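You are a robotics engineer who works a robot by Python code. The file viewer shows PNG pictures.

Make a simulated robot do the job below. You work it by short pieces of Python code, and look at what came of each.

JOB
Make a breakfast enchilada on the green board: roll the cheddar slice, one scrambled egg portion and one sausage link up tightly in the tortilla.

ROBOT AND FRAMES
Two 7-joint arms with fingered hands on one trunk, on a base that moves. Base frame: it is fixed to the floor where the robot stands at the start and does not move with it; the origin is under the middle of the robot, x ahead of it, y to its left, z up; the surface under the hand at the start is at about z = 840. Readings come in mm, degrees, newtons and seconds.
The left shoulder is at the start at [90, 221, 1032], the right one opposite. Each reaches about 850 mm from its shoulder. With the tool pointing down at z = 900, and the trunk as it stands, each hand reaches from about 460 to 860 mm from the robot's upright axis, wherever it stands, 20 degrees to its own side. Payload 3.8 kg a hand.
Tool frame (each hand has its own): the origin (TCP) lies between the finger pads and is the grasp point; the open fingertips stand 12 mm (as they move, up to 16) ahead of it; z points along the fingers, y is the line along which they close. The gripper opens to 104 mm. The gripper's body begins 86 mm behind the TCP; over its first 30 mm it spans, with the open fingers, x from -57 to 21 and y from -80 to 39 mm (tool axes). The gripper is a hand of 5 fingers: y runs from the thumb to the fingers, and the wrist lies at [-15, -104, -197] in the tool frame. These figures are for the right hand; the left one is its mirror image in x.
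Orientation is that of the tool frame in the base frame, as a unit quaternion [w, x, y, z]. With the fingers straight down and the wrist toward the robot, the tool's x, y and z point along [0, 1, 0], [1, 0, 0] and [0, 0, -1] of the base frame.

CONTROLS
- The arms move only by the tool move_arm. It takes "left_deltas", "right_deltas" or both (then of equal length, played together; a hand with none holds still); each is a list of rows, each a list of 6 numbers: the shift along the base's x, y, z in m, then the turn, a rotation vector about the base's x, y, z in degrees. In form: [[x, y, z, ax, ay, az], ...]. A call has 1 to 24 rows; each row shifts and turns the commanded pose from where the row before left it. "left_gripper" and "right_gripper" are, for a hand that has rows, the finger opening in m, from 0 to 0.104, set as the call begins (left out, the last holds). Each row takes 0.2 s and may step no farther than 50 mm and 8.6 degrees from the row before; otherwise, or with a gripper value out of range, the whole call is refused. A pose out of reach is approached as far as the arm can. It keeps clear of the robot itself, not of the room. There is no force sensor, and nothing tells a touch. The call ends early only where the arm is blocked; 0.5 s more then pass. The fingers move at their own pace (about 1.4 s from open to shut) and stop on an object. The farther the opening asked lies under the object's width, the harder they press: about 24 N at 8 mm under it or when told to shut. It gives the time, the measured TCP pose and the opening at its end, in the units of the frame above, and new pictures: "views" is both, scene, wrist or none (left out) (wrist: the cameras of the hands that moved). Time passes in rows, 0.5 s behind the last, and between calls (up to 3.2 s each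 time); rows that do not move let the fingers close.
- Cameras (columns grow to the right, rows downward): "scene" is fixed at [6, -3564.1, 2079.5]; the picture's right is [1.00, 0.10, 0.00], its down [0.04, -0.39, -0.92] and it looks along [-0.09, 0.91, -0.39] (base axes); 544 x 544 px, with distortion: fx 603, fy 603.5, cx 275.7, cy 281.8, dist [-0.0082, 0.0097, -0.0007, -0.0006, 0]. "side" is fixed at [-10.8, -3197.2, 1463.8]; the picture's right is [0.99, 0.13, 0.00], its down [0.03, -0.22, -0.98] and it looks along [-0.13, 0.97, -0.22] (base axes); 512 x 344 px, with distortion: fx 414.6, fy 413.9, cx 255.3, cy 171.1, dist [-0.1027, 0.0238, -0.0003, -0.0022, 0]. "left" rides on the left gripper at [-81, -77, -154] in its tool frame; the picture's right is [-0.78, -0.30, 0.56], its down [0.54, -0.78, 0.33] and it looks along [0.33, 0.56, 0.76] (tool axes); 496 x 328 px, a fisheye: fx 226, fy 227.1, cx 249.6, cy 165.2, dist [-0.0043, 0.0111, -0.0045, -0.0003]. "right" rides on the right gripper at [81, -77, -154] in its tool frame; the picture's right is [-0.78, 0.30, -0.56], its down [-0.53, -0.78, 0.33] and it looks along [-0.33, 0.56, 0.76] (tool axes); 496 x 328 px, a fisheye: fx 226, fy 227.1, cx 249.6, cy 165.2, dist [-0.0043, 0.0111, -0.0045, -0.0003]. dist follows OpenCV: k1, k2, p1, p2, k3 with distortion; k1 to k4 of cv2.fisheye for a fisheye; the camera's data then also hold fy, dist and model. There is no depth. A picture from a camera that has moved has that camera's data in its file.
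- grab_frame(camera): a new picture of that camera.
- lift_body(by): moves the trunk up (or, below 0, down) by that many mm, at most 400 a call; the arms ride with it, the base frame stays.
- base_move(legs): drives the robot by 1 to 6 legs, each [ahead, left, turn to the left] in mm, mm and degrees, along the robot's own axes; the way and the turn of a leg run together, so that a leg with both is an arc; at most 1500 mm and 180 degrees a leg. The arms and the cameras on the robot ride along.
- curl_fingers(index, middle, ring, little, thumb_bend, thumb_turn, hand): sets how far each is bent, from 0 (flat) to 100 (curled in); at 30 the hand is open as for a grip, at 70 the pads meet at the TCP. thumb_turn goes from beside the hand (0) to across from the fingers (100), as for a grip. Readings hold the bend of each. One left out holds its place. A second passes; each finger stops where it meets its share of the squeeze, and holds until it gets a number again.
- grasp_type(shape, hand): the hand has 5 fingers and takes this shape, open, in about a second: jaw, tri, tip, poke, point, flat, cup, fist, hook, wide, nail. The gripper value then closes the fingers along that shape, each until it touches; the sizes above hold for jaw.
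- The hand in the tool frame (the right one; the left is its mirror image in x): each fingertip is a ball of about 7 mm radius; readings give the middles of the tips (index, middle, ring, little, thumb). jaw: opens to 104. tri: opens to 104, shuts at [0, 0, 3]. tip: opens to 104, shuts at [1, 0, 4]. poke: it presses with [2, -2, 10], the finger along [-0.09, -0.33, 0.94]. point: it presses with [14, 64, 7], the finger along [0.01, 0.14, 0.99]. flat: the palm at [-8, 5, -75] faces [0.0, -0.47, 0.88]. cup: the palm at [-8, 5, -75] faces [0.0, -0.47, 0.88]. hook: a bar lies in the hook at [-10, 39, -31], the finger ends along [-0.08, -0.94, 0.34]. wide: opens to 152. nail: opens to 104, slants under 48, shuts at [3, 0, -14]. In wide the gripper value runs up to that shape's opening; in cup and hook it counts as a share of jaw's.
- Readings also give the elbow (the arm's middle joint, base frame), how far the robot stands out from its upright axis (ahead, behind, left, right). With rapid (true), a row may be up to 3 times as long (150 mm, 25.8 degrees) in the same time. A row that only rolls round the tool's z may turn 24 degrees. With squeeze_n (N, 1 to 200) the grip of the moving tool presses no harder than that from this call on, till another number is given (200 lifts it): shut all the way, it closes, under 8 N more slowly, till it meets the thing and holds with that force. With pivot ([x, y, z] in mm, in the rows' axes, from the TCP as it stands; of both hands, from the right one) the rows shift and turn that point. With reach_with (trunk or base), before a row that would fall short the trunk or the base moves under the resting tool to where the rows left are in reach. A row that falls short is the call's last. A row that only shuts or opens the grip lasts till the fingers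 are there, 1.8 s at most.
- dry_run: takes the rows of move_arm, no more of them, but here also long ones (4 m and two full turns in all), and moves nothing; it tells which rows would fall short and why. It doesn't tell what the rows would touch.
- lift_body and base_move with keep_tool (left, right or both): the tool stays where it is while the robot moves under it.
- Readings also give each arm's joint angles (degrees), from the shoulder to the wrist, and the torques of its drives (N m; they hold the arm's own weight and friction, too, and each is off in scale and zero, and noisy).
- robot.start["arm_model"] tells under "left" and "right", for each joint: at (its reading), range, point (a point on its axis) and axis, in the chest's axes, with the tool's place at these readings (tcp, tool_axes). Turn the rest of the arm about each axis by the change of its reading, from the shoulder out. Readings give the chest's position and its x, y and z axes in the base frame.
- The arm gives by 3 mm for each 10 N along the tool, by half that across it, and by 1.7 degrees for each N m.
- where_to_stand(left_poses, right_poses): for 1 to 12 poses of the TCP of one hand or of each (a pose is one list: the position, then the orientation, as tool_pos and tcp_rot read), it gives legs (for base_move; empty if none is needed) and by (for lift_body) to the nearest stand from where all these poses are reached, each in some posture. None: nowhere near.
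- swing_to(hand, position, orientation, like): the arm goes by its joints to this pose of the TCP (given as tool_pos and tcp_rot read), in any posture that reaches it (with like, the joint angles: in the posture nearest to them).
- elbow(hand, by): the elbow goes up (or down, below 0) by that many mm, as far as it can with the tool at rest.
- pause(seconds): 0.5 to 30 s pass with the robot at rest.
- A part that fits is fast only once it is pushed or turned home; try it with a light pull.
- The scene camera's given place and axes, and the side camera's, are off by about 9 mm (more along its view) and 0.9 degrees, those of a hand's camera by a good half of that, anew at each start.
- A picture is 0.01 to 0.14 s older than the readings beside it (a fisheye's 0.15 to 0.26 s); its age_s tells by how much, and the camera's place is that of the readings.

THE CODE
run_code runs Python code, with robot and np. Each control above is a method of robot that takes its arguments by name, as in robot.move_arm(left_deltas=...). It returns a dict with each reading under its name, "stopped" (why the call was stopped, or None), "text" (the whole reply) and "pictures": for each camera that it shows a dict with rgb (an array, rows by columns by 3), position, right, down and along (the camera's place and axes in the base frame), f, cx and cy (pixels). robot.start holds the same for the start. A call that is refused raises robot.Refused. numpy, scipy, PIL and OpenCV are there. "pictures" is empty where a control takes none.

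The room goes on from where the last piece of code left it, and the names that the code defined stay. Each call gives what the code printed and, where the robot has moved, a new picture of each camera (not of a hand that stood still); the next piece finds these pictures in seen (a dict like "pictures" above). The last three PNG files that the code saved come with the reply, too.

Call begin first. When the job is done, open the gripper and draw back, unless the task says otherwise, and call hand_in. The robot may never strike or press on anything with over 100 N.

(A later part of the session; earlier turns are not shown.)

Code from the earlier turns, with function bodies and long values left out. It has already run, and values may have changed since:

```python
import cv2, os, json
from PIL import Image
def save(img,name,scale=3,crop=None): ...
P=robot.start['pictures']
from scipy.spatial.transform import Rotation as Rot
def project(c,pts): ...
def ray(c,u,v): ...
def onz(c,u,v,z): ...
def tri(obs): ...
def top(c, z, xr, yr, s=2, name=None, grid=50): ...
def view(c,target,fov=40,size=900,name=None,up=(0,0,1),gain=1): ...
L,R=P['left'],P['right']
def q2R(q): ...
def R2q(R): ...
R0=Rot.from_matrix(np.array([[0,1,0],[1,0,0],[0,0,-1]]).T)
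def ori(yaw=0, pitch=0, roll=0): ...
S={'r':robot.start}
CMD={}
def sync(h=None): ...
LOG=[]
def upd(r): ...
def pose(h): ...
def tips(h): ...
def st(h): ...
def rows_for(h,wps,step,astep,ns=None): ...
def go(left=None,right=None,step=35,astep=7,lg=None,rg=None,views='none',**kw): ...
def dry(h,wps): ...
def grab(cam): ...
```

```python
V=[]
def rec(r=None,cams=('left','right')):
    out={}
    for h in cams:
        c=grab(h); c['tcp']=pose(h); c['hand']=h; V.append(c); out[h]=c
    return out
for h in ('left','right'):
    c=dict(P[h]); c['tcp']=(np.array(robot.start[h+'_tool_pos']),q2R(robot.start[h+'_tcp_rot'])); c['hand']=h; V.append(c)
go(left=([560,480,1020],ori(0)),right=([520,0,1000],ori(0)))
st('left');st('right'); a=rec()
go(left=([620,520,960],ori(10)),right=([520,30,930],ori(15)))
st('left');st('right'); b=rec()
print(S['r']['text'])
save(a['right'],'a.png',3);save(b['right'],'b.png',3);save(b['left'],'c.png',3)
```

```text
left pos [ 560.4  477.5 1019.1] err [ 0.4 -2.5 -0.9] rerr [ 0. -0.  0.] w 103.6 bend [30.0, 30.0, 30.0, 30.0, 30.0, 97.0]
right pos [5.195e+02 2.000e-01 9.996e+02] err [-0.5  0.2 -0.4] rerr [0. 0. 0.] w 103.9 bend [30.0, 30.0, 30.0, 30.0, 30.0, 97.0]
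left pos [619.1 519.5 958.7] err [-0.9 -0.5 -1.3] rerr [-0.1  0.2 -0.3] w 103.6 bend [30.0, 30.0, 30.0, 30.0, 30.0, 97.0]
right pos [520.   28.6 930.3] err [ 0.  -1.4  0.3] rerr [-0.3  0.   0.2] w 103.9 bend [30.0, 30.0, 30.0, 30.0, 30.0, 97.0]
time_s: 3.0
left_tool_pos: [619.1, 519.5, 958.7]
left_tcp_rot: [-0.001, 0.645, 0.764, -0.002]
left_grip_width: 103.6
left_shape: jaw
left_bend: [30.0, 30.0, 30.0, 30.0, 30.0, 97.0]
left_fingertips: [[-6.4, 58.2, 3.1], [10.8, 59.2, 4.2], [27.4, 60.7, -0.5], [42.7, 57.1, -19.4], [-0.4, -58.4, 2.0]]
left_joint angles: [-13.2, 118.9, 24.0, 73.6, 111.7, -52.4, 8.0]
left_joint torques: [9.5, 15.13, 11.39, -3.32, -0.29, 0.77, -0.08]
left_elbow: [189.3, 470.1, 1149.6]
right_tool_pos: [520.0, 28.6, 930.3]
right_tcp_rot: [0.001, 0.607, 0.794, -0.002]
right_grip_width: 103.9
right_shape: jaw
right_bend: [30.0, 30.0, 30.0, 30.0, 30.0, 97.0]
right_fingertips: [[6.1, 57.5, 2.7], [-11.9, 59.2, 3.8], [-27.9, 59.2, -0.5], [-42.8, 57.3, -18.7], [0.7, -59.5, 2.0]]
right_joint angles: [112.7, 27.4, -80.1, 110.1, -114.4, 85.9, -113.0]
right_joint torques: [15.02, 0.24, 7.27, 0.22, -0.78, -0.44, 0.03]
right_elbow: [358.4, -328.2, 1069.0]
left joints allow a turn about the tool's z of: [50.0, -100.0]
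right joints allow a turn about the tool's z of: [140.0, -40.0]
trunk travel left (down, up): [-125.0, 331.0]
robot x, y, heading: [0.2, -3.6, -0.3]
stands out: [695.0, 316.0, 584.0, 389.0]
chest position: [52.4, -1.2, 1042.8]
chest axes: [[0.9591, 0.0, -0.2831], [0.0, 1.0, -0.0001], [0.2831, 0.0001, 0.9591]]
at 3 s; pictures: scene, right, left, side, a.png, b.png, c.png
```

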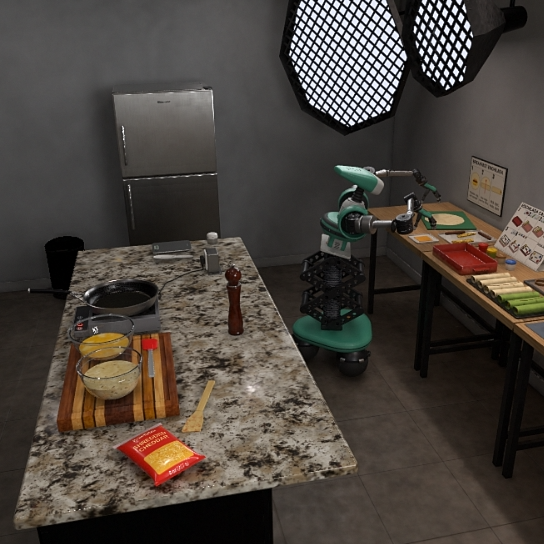

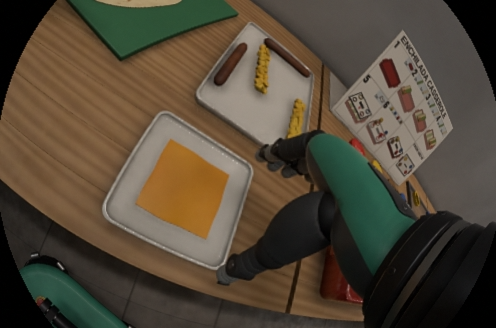

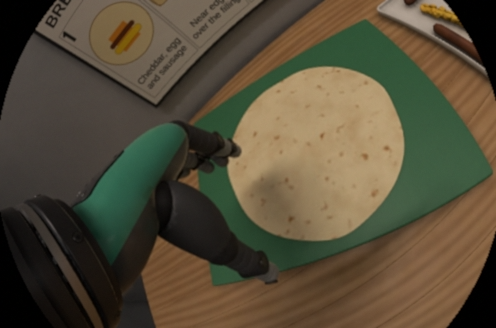

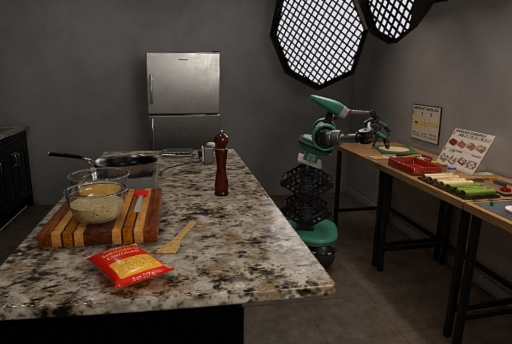

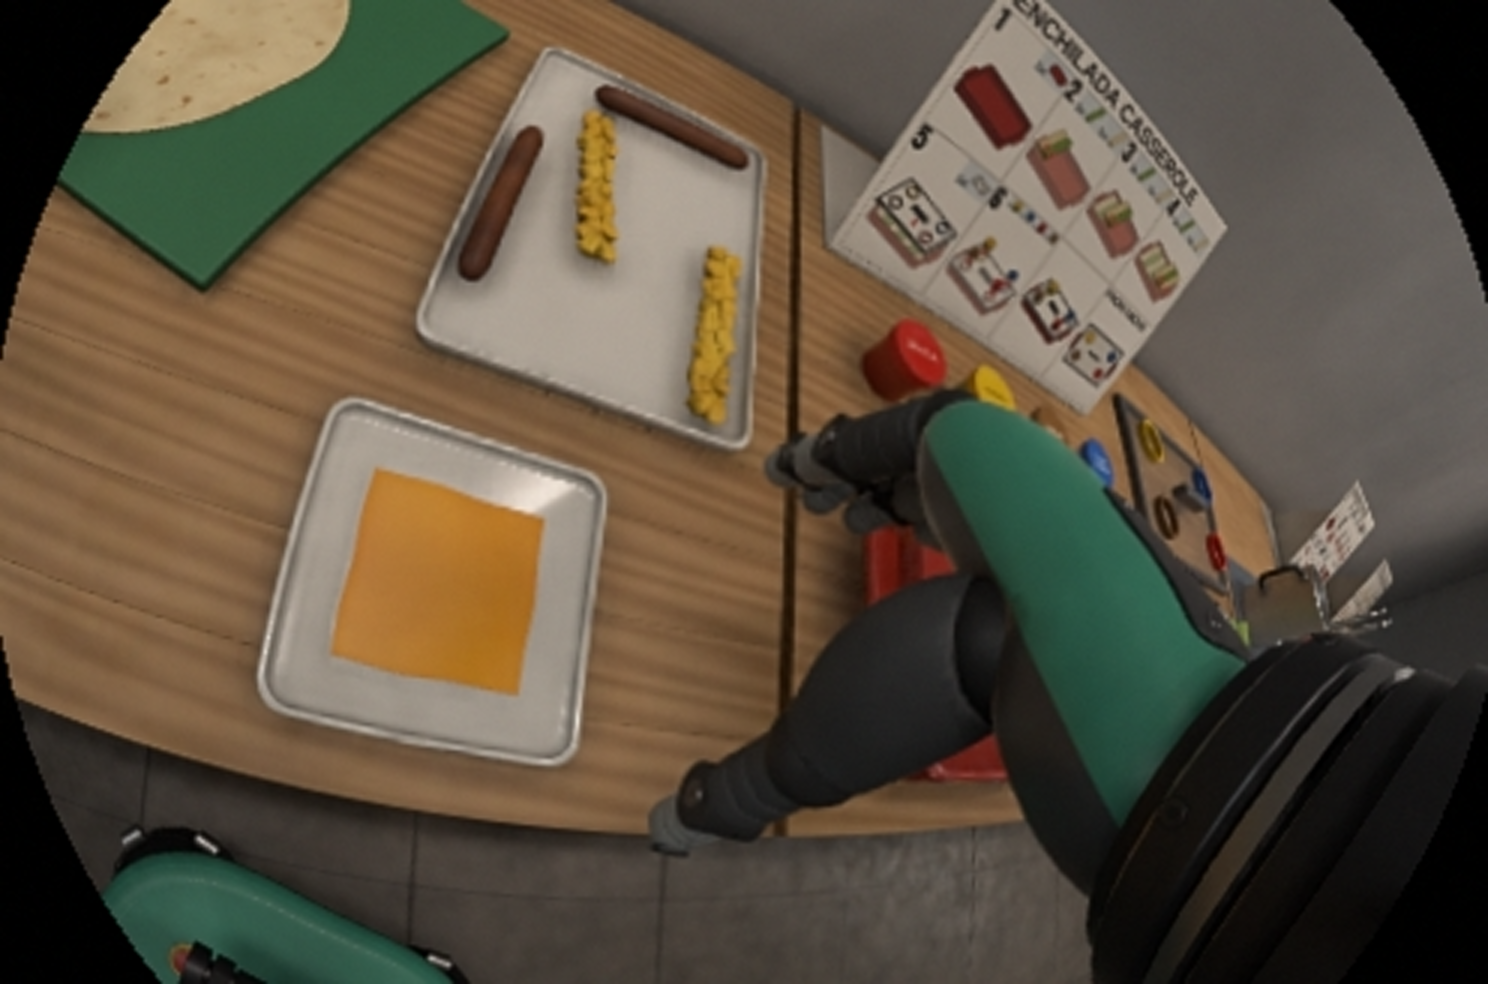

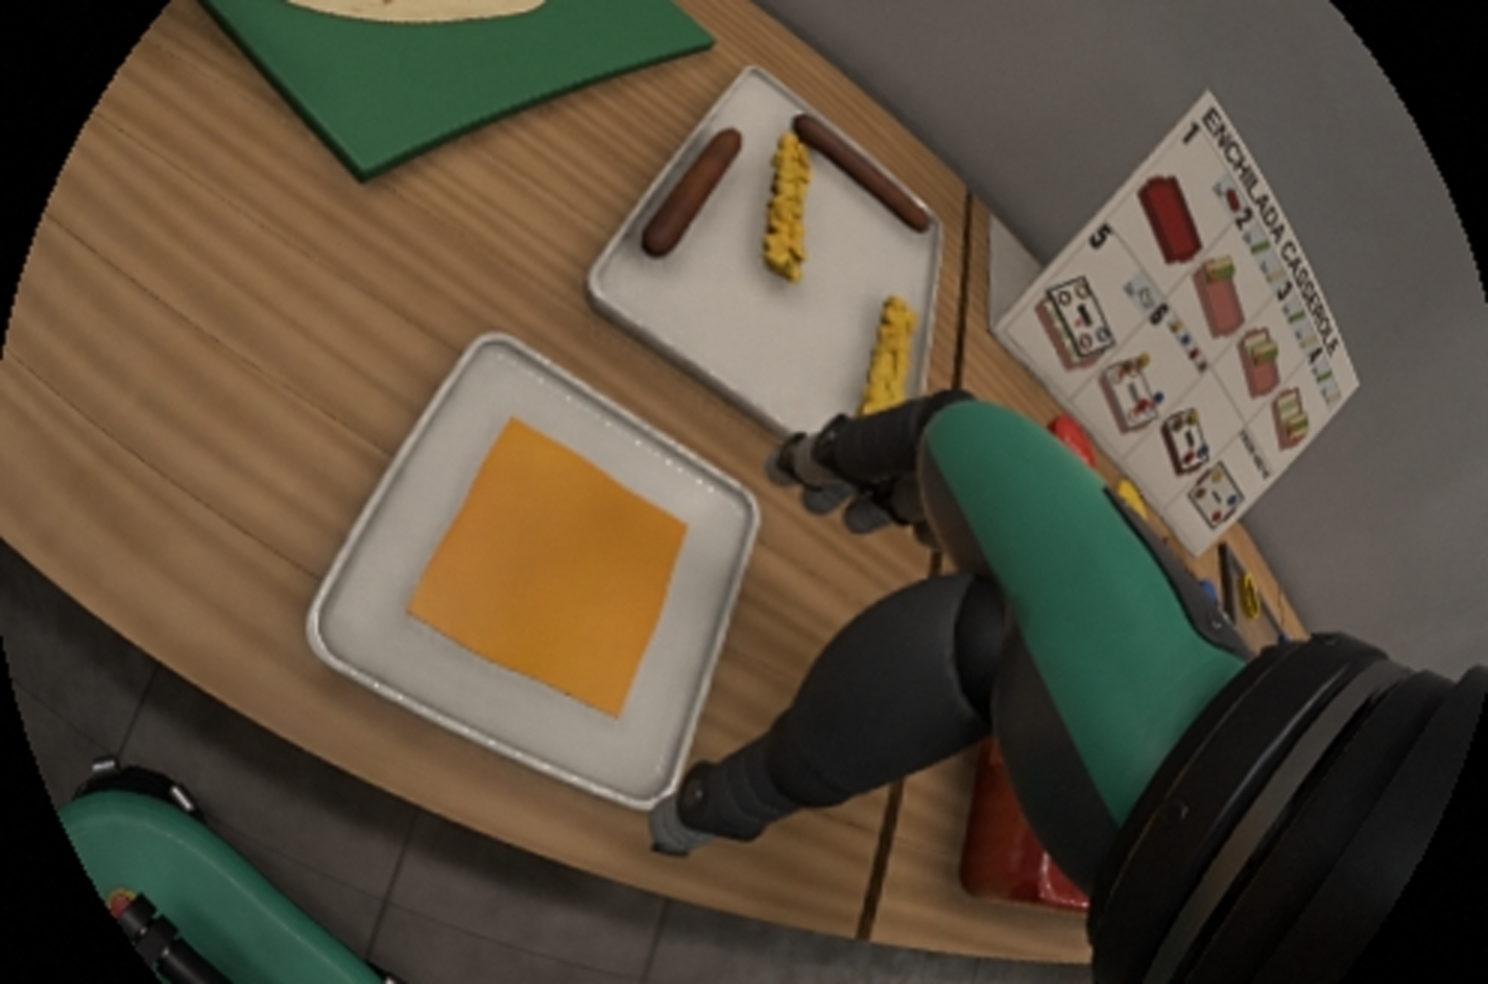

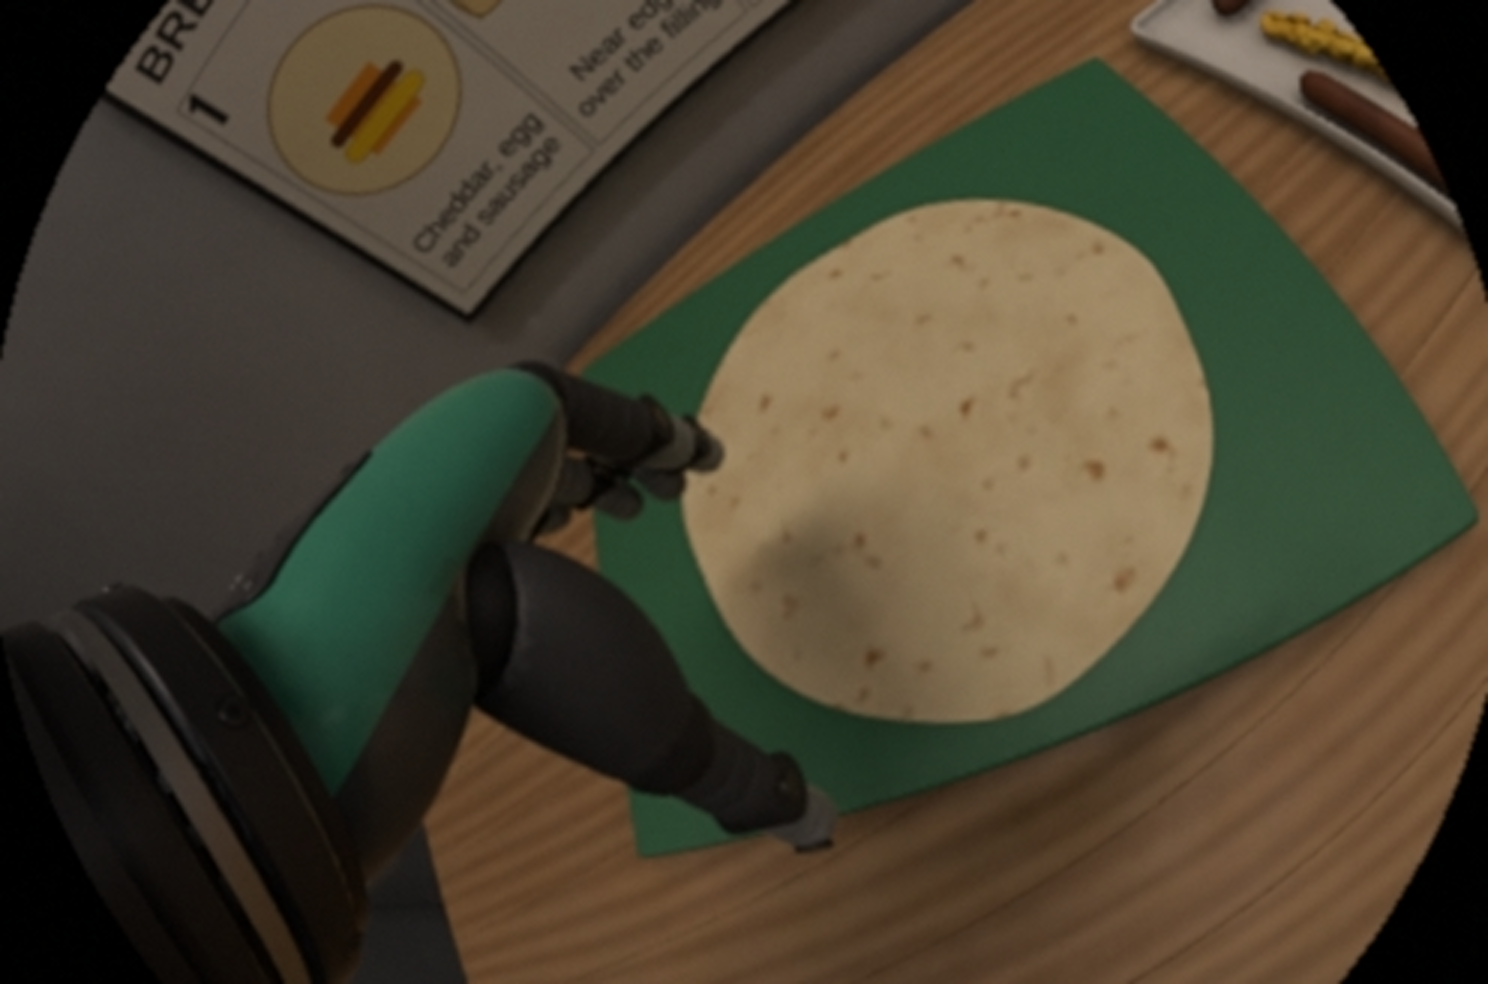

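```python
np.set_printoptions(suppress=True,precision=1,linewidth=160)
def t3(obs): return tri([(V[i],u/3-.333,v/3-.333) for i,u,v in obs])
print(t3([(0,1281,243),(1,461,474),(3,544,519),(5,688,526)]))
print(t3([(0,1378,295),(1,432,606),(3,518,695),(5,618,718)]))
print(t3([(0,1331,386),(1,295,569),(3,331,654),(5,407,611)]))
print(t3([(0,1230,321),(1,334,435),(3,376,469),(5,514,417)]))
print('board',t3([(0,1070,399),(1,207,296),(3,203,287),(5,363,176),(4,1477,516)]))
print('board',t3([(0,874,188),(1,455,77),(3,509,34),(5,713,41),(4,1097,58)]))
print('spot',t3([(0,895,400),(4,1159,444)]),t3([(0,865,418),(4,1095,469)]),t3([(0,768,530),(4,873,656)]))
go(right=([560,0,980],ori(50)),left=([600,520,1000],ori(-30)))
st('left');st('right'); a=rec()
go(right=([600,60,980],ori(85)),left=([600,480,1000],ori(35)))
st('left');st('right'); b=rec()
print(S['r']['text'])
save(a['right'],'a.png',3);save(b['right'],'b.png',3);save(a['left'],'c.png',3)
```

```text
(array([590. ,  45.7, 837.4]), [array([0.3, 0.2]), array([0.2, 0.2]), array([ 0.4, -0.3]), array([-0.5, -0.7])])
(array([503.3,  19.4, 843.4]), [array([0.7, 0.6]), array([-0.1,  0.1]), array([ 0.4, -0.5]), array([ 0.3, -1.4])])
(array([476.8, 103.2, 837.5]), [array([0.1, 0.1]), array([-0.4,  0.5]), array([ 0.8, -0.3]), array([-0.1, -0.9])])
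(array([563.2, 130.9, 837.2]), [array([0.2, 0.2]), array([ 0.1, -0.1]), array([ 0.6, -0.3]), array([-0.8, -0.3])])
board (array([584.2, 268.4, 843. ]), [array([ 1.2, -0.7]), array([-0.8,  0.5]), array([0.1, 0. ]), array([-0. , -0.9]), array([-1.7, -0.5])])
board (array([907.4, 283.1, 843.6]), [array([ 0.5, -0.6]), array([-0.1, -0.4]), array([-0.4, -0.1]), array([0.5, 0.1]), array([-0.3,  1.1])])
spot (array([665.5, 384.7, 853.6]), [array([ 0. , -0.1]), array([-0.1,  0.2])]) (array([667.4, 413.3, 853.8]), [array([ 0., -0.]), array([-0.,  0.])]) (array([628.3, 526.1, 856.5]), [array([ 0.2, -0.1]), array([-0.4,  0.2])])
left pos [600.4 518.5 999.5] err [ 0.4 -1.5 -0.5] rerr [ 0.3  0.  -0.1] w 103.6 bend [30.0, 30.0, 30.0, 30.0, 30.0, 97.0]
right pos [559.4  -0.2 979.1] err [-0.6 -0.2 -0.9] rerr [ 0.2 -0.3  0.1] w 103.9 bend [30.0, 30.0, 30.0, 30.0, 30.0, 97.0]
left pos [599.4 510.4 999.8] err [-0.6 30.4 -0.2] rerr [  0.1   0.2 -52. ] w 103.6 bend [30.0, 30.0, 30.0, 30.0, 30.0, 97.0]
right pos [565.2   8.1 980.1] err [-34.8 -51.9   0.1] rerr [  0.1  -0.2 -29.7] w 103.9 bend [30.0, 30.0, 30.0, 30.0, 30.0, 97.0]
time_s: 6.3
left_tool_pos: [599.4, 510.4, 999.8]
left_tcp_rot: [-0.002, 0.804, 0.595, 0.0]
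left_grip_width: 103.6
left_shape: jaw
left_bend: [30.0, 30.0, 30.0, 30.0, 30.0, 97.0]
left_fingertips: [[-6.4, 58.2, 3.1], [10.8, 59.2, 4.2], [27.4, 60.7, -0.5], [42.7, 57.1, -19.4], [-0.4, -58.4, 2.0]]
left_joint angles: [-17.6, 116.0, 36.6, 64.0, 126.2, -65.9, -28.7]
left_joint torques: [9.55, 14.85, 11.9, -2.47, 0.12, 0.66, -0.13]
left_elbow: [188.9, 474.5, 1136.9]
right_tool_pos: [565.2, 8.1, 980.1]
right_tcp_rot: [0.002, 0.298, 0.955, 0.001]
right_grip_width: 103.9
right_shape: jaw
right_bend: [30.0, 30.0, 30.0, 30.0, 30.0, 97.0]
right_fingertips: [[6.1, 57.5, 2.7], [-11.9, 59.2, 3.8], [-27.9, 59.2, -0.5], [-42.8, 57.3, -18.7], [0.7, -59.5, 2.0]]
right_joint angles: [109.7, 30.6, -70.1, 92.8, -91.2, 74.5, -172.1]
right_joint torques: [17.16, -0.32, 7.66, 0.97, -0.08, -0.8, 0.02]
right_elbow: [355.3, -344.2, 1055.6]
right hand out of reach, approached as far as the arm can: row 2 (row 2: joint 7 at its end (1 is at the shoulder); short by 4.0 mm and 2.0 degrees)
left joints allow a turn about the tool's z of: [30.0, -140.0]
right joints allow a turn about the tool's z of: [150.0, 0.0]
trunk travel left (down, up): [-125.0, 331.0]
robot x, y, heading: [0.2, -3.6, -0.3]
stands out: [678.0, 316.0, 605.0, 420.0]
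chest position: [52.6, -0.5, 1042.5]
chest axes: [[0.9589, 0.0, -0.2837], [0.0, 1.0, -0.0001], [0.2837, 0.0001, 0.9589]]
at 6 s; pictures: scene, right, left, side, a.png, b.png, c.png
```

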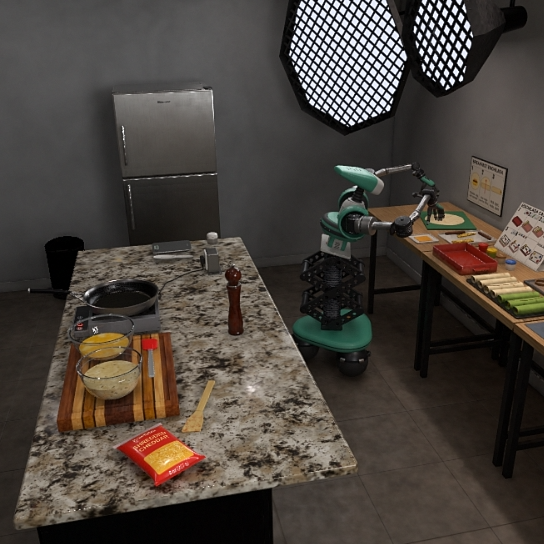

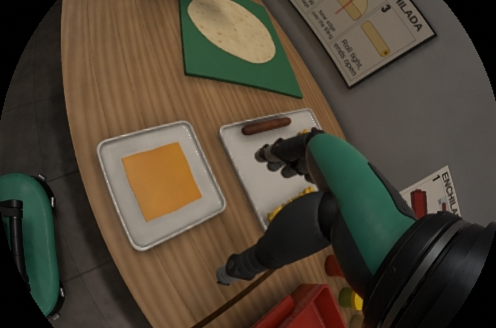

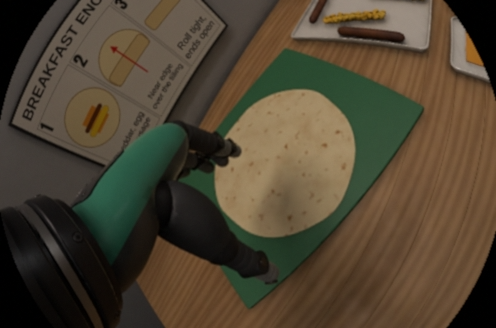

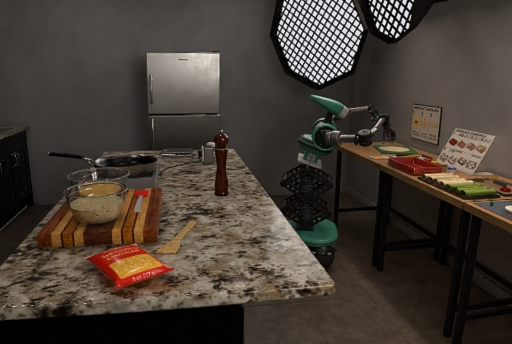

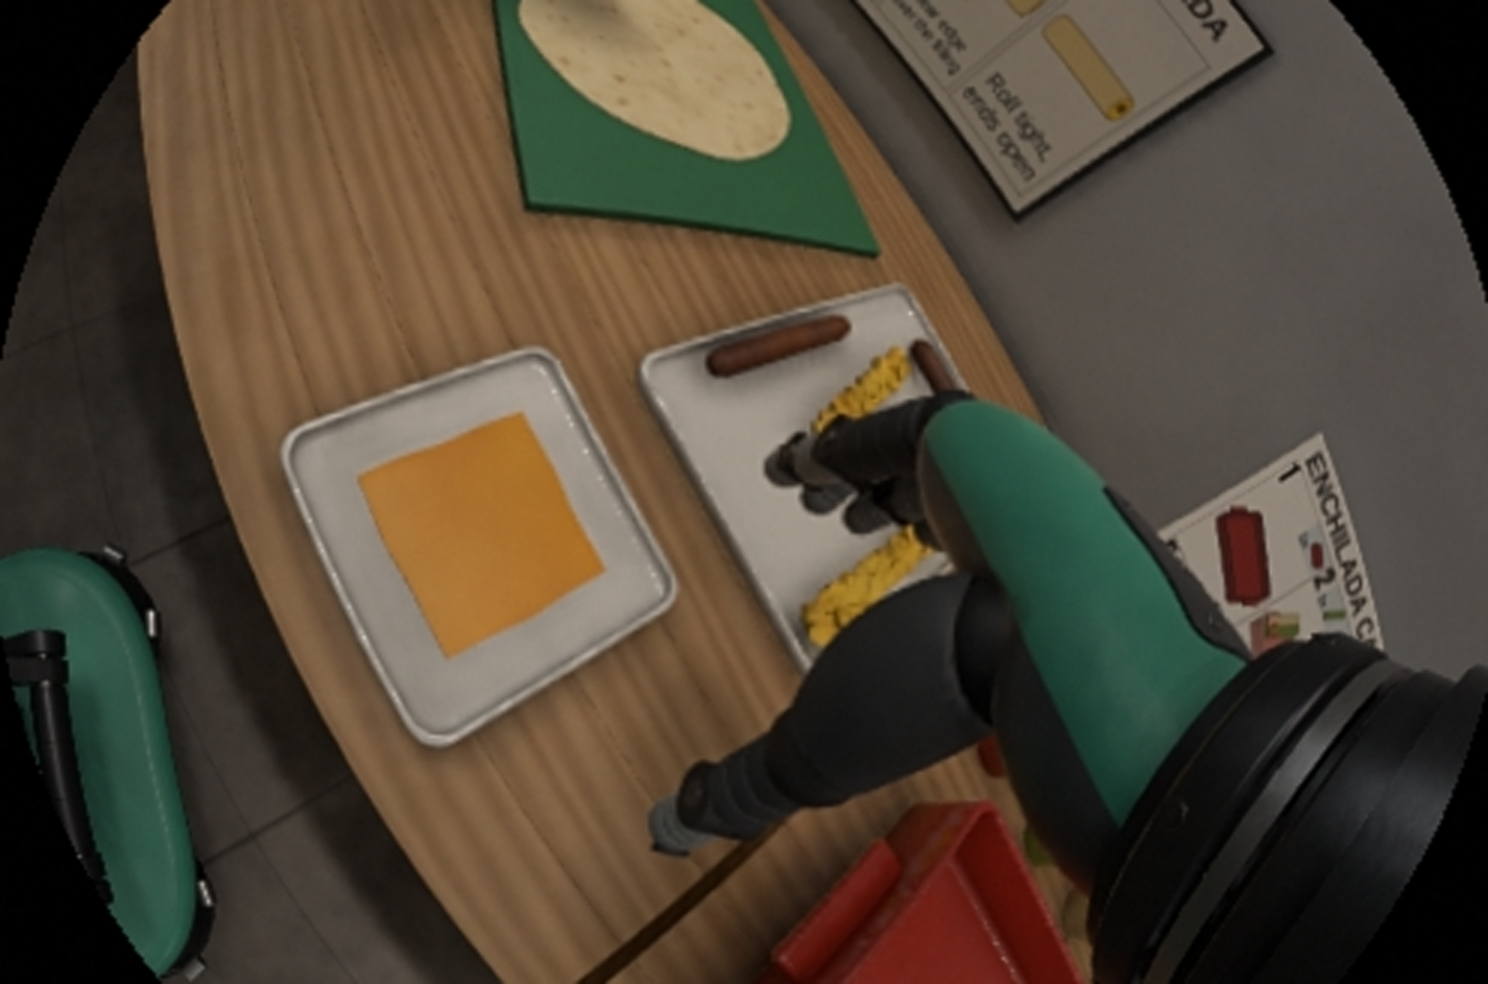

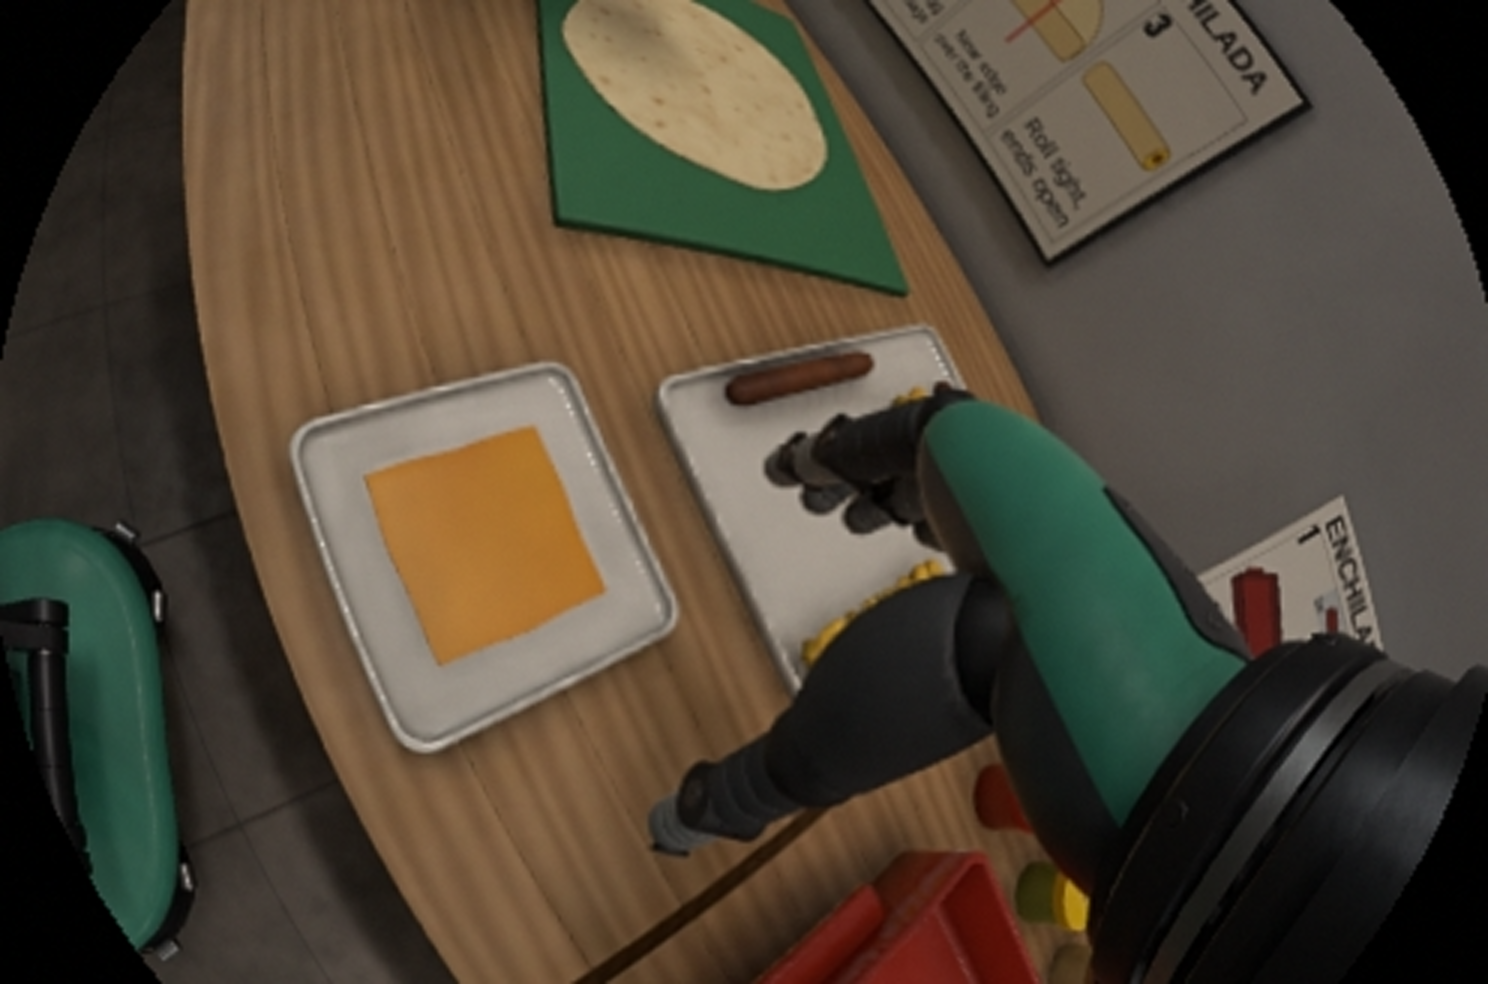

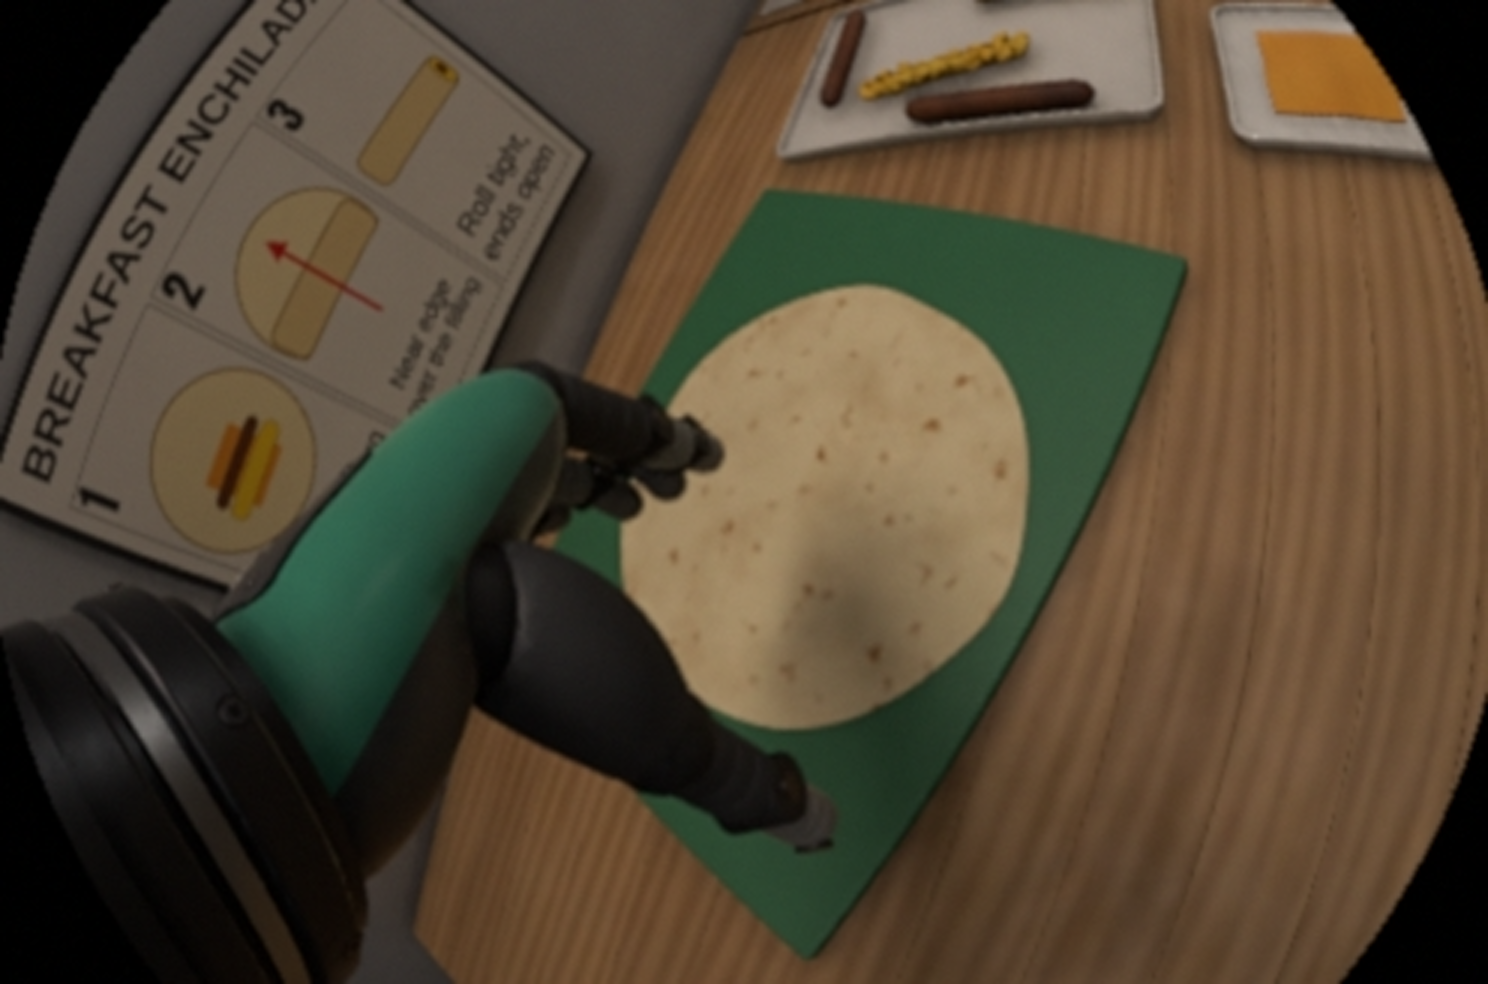

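```python
sync()
def upd(r):
    S['r']=r; LOG.append({k:v for k,v in r.items() if k not in('pictures','text')})
    if not r.get('stopped'):
        for l in r['text'].split('\n'):
            if 'out of reach' in l or 'blocked' in l or 'short by' in l: r['stopped']=l
    if r.get('stopped'): print('STOPPED:',r['stopped'])
    return r
from scipy.optimize import least_squares
# feature tracks through rectified views
xr=(400,1000);yr=(-100,750);s=1.5
def handmask(c):
    m=np.full((328,496),255,np.uint8)
    poly=np.array([(750,430),(940,370),(1050,420),(1260,620),(1488,640),(1488,984),(1050,984),(980,760),(660,880),(630,800),(780,660),(900,560),(820,540),(750,490)])/3
    if c['hand']=='left': poly[:,0]=496-poly[:,0]
    cv2.fillPoly(m,[poly.astype(np.int32)],0)
    yy,xx=np.mgrid[:328,:496]; m[np.hypot(xx-249,yy-165)>240]=0
    return cv2.erode(m,np.ones((7,7)),borderValue=0)
T=[];M=[]
for c in V:
    T.append(cv2.cvtColor(top(c,842,xr,yr,s,grid=0),cv2.COLOR_RGB2GRAY).astype(np.float32))
    d=dict(c);d['rgb']=handmask(c); M.append(top(d,842,xr,yr,s,grid=0)>200)
def px2w(r,cc): return np.array([xr[1]-r/s,yr[1]-cc/s,842])
def w2px(p): return (xr[1]-p[0])*s,(yr[1]-p[1])*s
# seeds: cheese corners, board corners, tortilla spots
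seeds=[(590,46),(503,19),(477,103),(563,131),(585,268),(910,283),(572,682)]
g=T[4]; dog=cv2.GaussianBlur(g,(0,0),9)-cv2.GaussianBlur(g,(0,0),2.5)
from scipy.ndimage import maximum_filter
for r,cc in zip(*np.where((dog==maximum_filter(dog,21))&(dog>5))):
    p=px2w(r,cc)
    if np.hypot(p[0]-735,p[1]-482)<118: seeds.append(tuple(p[:2]))
print(len(seeds))
tracks=[]
for k,sd in enumerate(seeds):
    ref=5 if k<4 else (4 if k>5 else 7)
    r,cc=[int(round(a)) for a in w2px(sd)]; w=16; sr=20
    tp=cv2.GaussianBlur(T[ref],(0,0),1.5)[r-w:r+w+1,cc-w:cc+w+1]; tr=[]
    for i in range(len(V)):
        if not M[i][r-w:r+w+1,cc-w:cc+w+1].all(): continue
        im=cv2.GaussianBlur(T[i],(0,0),1.5)[r-w-sr:r+w+sr+1,cc-w-sr:cc+w+sr+1]
        res=cv2.matchTemplate(im,tp,cv2.TM_CCOEFF_NORMED); a,b=np.unravel_index(res.argmax(),res.shape)
        if res.max()<0.85 or a in(0,2*sr) or b in (0,2*sr): continue
        da=0.5*(res[a-1,b]-res[a+1,b])/(res[a-1,b]-2*res[a,b]+res[a+1,b]); db=0.5*(res[a,b-1]-res[a,b+1])/(res[a,b-1]-2*res[a,b]+res[a,b+1])
        uv=project(V[i],px2w(r+a+da-sr,cc+b+db-sr)); tr.append((i,uv[0],uv[1]))
    if len(tr)>=3: tracks.append((k,sd,tr))
print([(k,len(t)) for k,_,t in tracks])
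def corr(c,x,dv=None):
    d=dict(c); B=np.array([c['right'],c['down'],c['along']]).T
    pos=np.array(c['position'])+B@x[:3]; B2=B@Rot.from_rotvec(x[3:6],degrees=True).as_matrix()
    if dv is not None: pos=pos+dv[:3]; B2=Rot.from_rotvec(dv[3:],degrees=True).as_matrix()@B2
    d['position']=pos; d['right'],d['down'],d['along']=B2.T; return d
nV=len(V)
def resid(x):
    E={'left':x[:6],'right':x[6:12]}; dv=x[12:12+6*nV].reshape(-1,6); pts=x[12+6*nV:].reshape(-1,3)
    C=[corr(c,E[c['hand']],dv[i]) for i,c in enumerate(V)]; out=[]
    for (k,sd,tr),p in zip(tracks,pts):
        for i,u,v in tr: out+=list((project(C[i],p)-[u,v])/0.3)
    for e in E.values(): out+=list(e[:3]/3)+list(e[3:]/0.35)
    out+=list((dv[:,:3]/0.5).ravel())+list((dv[:,3:]/0.1).ravel())
    zt=np.array([p[2] for (k,_,_),p in zip(tracks,pts) if k>6]); out+=list((zt-zt.mean())/0.5)
    zc=np.array([p[2] for (k,_,_),p in zip(tracks,pts) if k<4]); out+=list((zc-zc.mean())/1.5)
    return np.array(out)
x0=np.concatenate([np.zeros(12+6*nV)]+[[sd[0],sd[1],842] for _,sd,_ in tracks])
sol=least_squares(resid,x0,loss='soft_l1',max_nfev=40)
print(np.round(sol.x[:12],2).tolist(), np.median(np.abs(sol.fun)))
print(sol.x[12+6*nV:].reshape(-1,3))
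EX={'left':sol.x[:6],'right':sol.x[6:12]}
```

```text
44
[(0, 4), (1, 6), (2, 6), (3, 7), (4, 5), (5, 10), (7, 5), (8, 7), (9, 6), (10, 8), (11, 5), (12, 5), (13, 3), (14, 7), (15, 9), (17, 9), (18, 3), (20, 3), (21, 7), (22, 8), (23, 7), (25, 3), (26, 7), (27, 7), (28, 5), (29, 8), (31, 8), (32, 4), (34, 5), (38, 7), (40, 3), (42, 4), (43, 4)]
[3.73, -0.54, 0.9, -0.08, 0.2, -0.13, -1.49, -4.02, -3.69, -0.04, 0.12, -0.59] 0.2463115840004093
[[589.3  50.3 846.9]
 [503.2  22.8 846.4]
 [478.9 105.9 844.2]
 [561.5 134.7 846.4]
 [579.4 267.1 847.9]
 [901.6 285.2 849.1]
 [827.5 485.5 855.9]
 [821.6 436.4 855.7]
 [810.  464.9 856. ]
 [794.  423.3 856. ]
 [776.5 500.6 855.9]
 [773.9 417.  855.9]
 [769.7 544.  856. ]
 [770.2 452.  856.1]
 [765.2 398.1 855.9]
 [759.  381.9 855.8]
 [750.6 542.1 856. ]
 [744.4 510.5 856.1]
 [744.6 437.6 855.7]
 [732.5 389.5 856. ]
 [725.8 487.  856.5]
 [719.8 511.1 855.9]
 [715.4 449.4 856.1]
 [714.2 470.7 854.5]
 [712.  427.6 855.9]
 [704.1 383.8 855.8]
 [682.8 392.5 855.9]
 [679.6 435.6 855.9]
 [679.  452.4 854.3]
 [664.2 408.7 855.9]
 [657.7 462.5 855.9]
 [626.5 520.2 856. ]
 [625.2 474.9 855.8]]
at 6 s; pictures: none, as the robot has not moved
```

```python
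def grab(cam):
    c=robot.grab_frame(camera=cam)['pictures'][cam]
    return corr(c,EX[cam]) if cam in EX else c
VC=[corr(c,EX[c['hand']]) for c in V]
AM=robot.start['arm_model']
def fk(h,q,chest=None):
    m=AM[h]; R=np.eye(3); t=np.zeros(3); pts=[]
    for i in range(7):
        ax=np.array(m['axis'][i]); ax=ax/np.linalg.norm(ax); p=np.array(m['point'][i])
        pts.append(R@p+t)
        Ri=Rot.from_rotvec(ax*np.radians(q[i]-m['at'][i])).as_matrix()
        t=t+R@(p-Ri@p); R=R@Ri
    p=R@np.array(m['tcp'])+t; Rt=R@np.array(m['tool_axes']).T
    if chest is None: chest=(np.array(S['r']['chest position']),np.array(S['r']['chest axes']).T)
    return chest[0]+chest[1]@p, Rot.from_matrix(chest[1]@Rt), [chest[0]+chest[1]@a for a in pts]
for h in ('left','right'):
    p,R,_=fk(h,S['r'][h+'_joint angles']); print(p,pose(h)[0],(R*pose(h)[1].inv()).as_rotvec(degrees=True))
def ik(h,p,R,q0,chest=None,wmid=0.03):
    rg=np.array(AM[h]['range']); mid=rg.mean(1); half=(rg[:,1]-rg[:,0])/2
    def f(q):
        a,b,_=fk(h,q,chest)
        return np.concatenate([a-p,(b*R.inv()).as_rotvec(degrees=True)*3,wmid*30*((q-mid)/half)**3])
    s=least_squares(f,np.clip(q0,rg[:,0]+1,rg[:,1]-1),bounds=(rg[:,0],rg[:,1]),max_nfev=60)
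    return s.x,np.linalg.norm(s.fun[:6])
rng=np.random.default_rng(0)
def iks(h,p,R,chest=None,n=14):
    rg=np.array(AM[h]['range']); out=[]
    for i in range(n):
        q,e=ik(h,np.array(p,float),R,rng.uniform(rg[:,0],rg[:,1])*0.8,chest)
        if e<1 and not any(np.abs(q-o).max()<12 for o in out): out.append(q)
    return out
for q in iks('right',[533,77,860],ori(17)): print(q, fk('right',q)[2][3])
print(robot.where_to_stand(right_poses=[[533,77,860]+R2q(ori(17)),[700,482,870]+R2q(ori(10))])['text'])
top(VC[5],846,(430,640),(-30,180),4,'a.png',25)
top(VC[3],853,(620,980),(-70,270),3,'b.png',25)
top(VC[4],856,(560,920),(260,700),2.5,'c.png',25)
```

```text
[599.7 510.5 999.9] [599.4 510.4 999.8] [ 0.1  0.  -0.1]
[565.9   7.6 980.9] [565.2   8.1 980.1] [ 0.   0.  -0.1]
[ 136.1   14.  -114.9  103.7   76.3  -56.    80.4] [ 348.7 -266.4 1164.2]
[ 117.3   19.1  -96.5  103.7 -116.2   71.9 -106. ] [ 371.8 -289.6 1082. ]
[  65.7    0.5  -46.2  103.7   17.6 -104.5   37.9] [ 325.3 -203.2  856. ]
[ 149.1    6.2 -127.5  103.7  -93.2   42.7  -97. ] [ 318.2 -230.1 1216.7]
[100.6  18.7 -80.2 103.7  52.5 -84.   66.3] [ 375.7 -287.5 1007.4]
legs: [[75.0, 450.0, 0.0]]
by: 0.0
at 6 s; pictures: scene, side, a.png, b.png, c.png
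```

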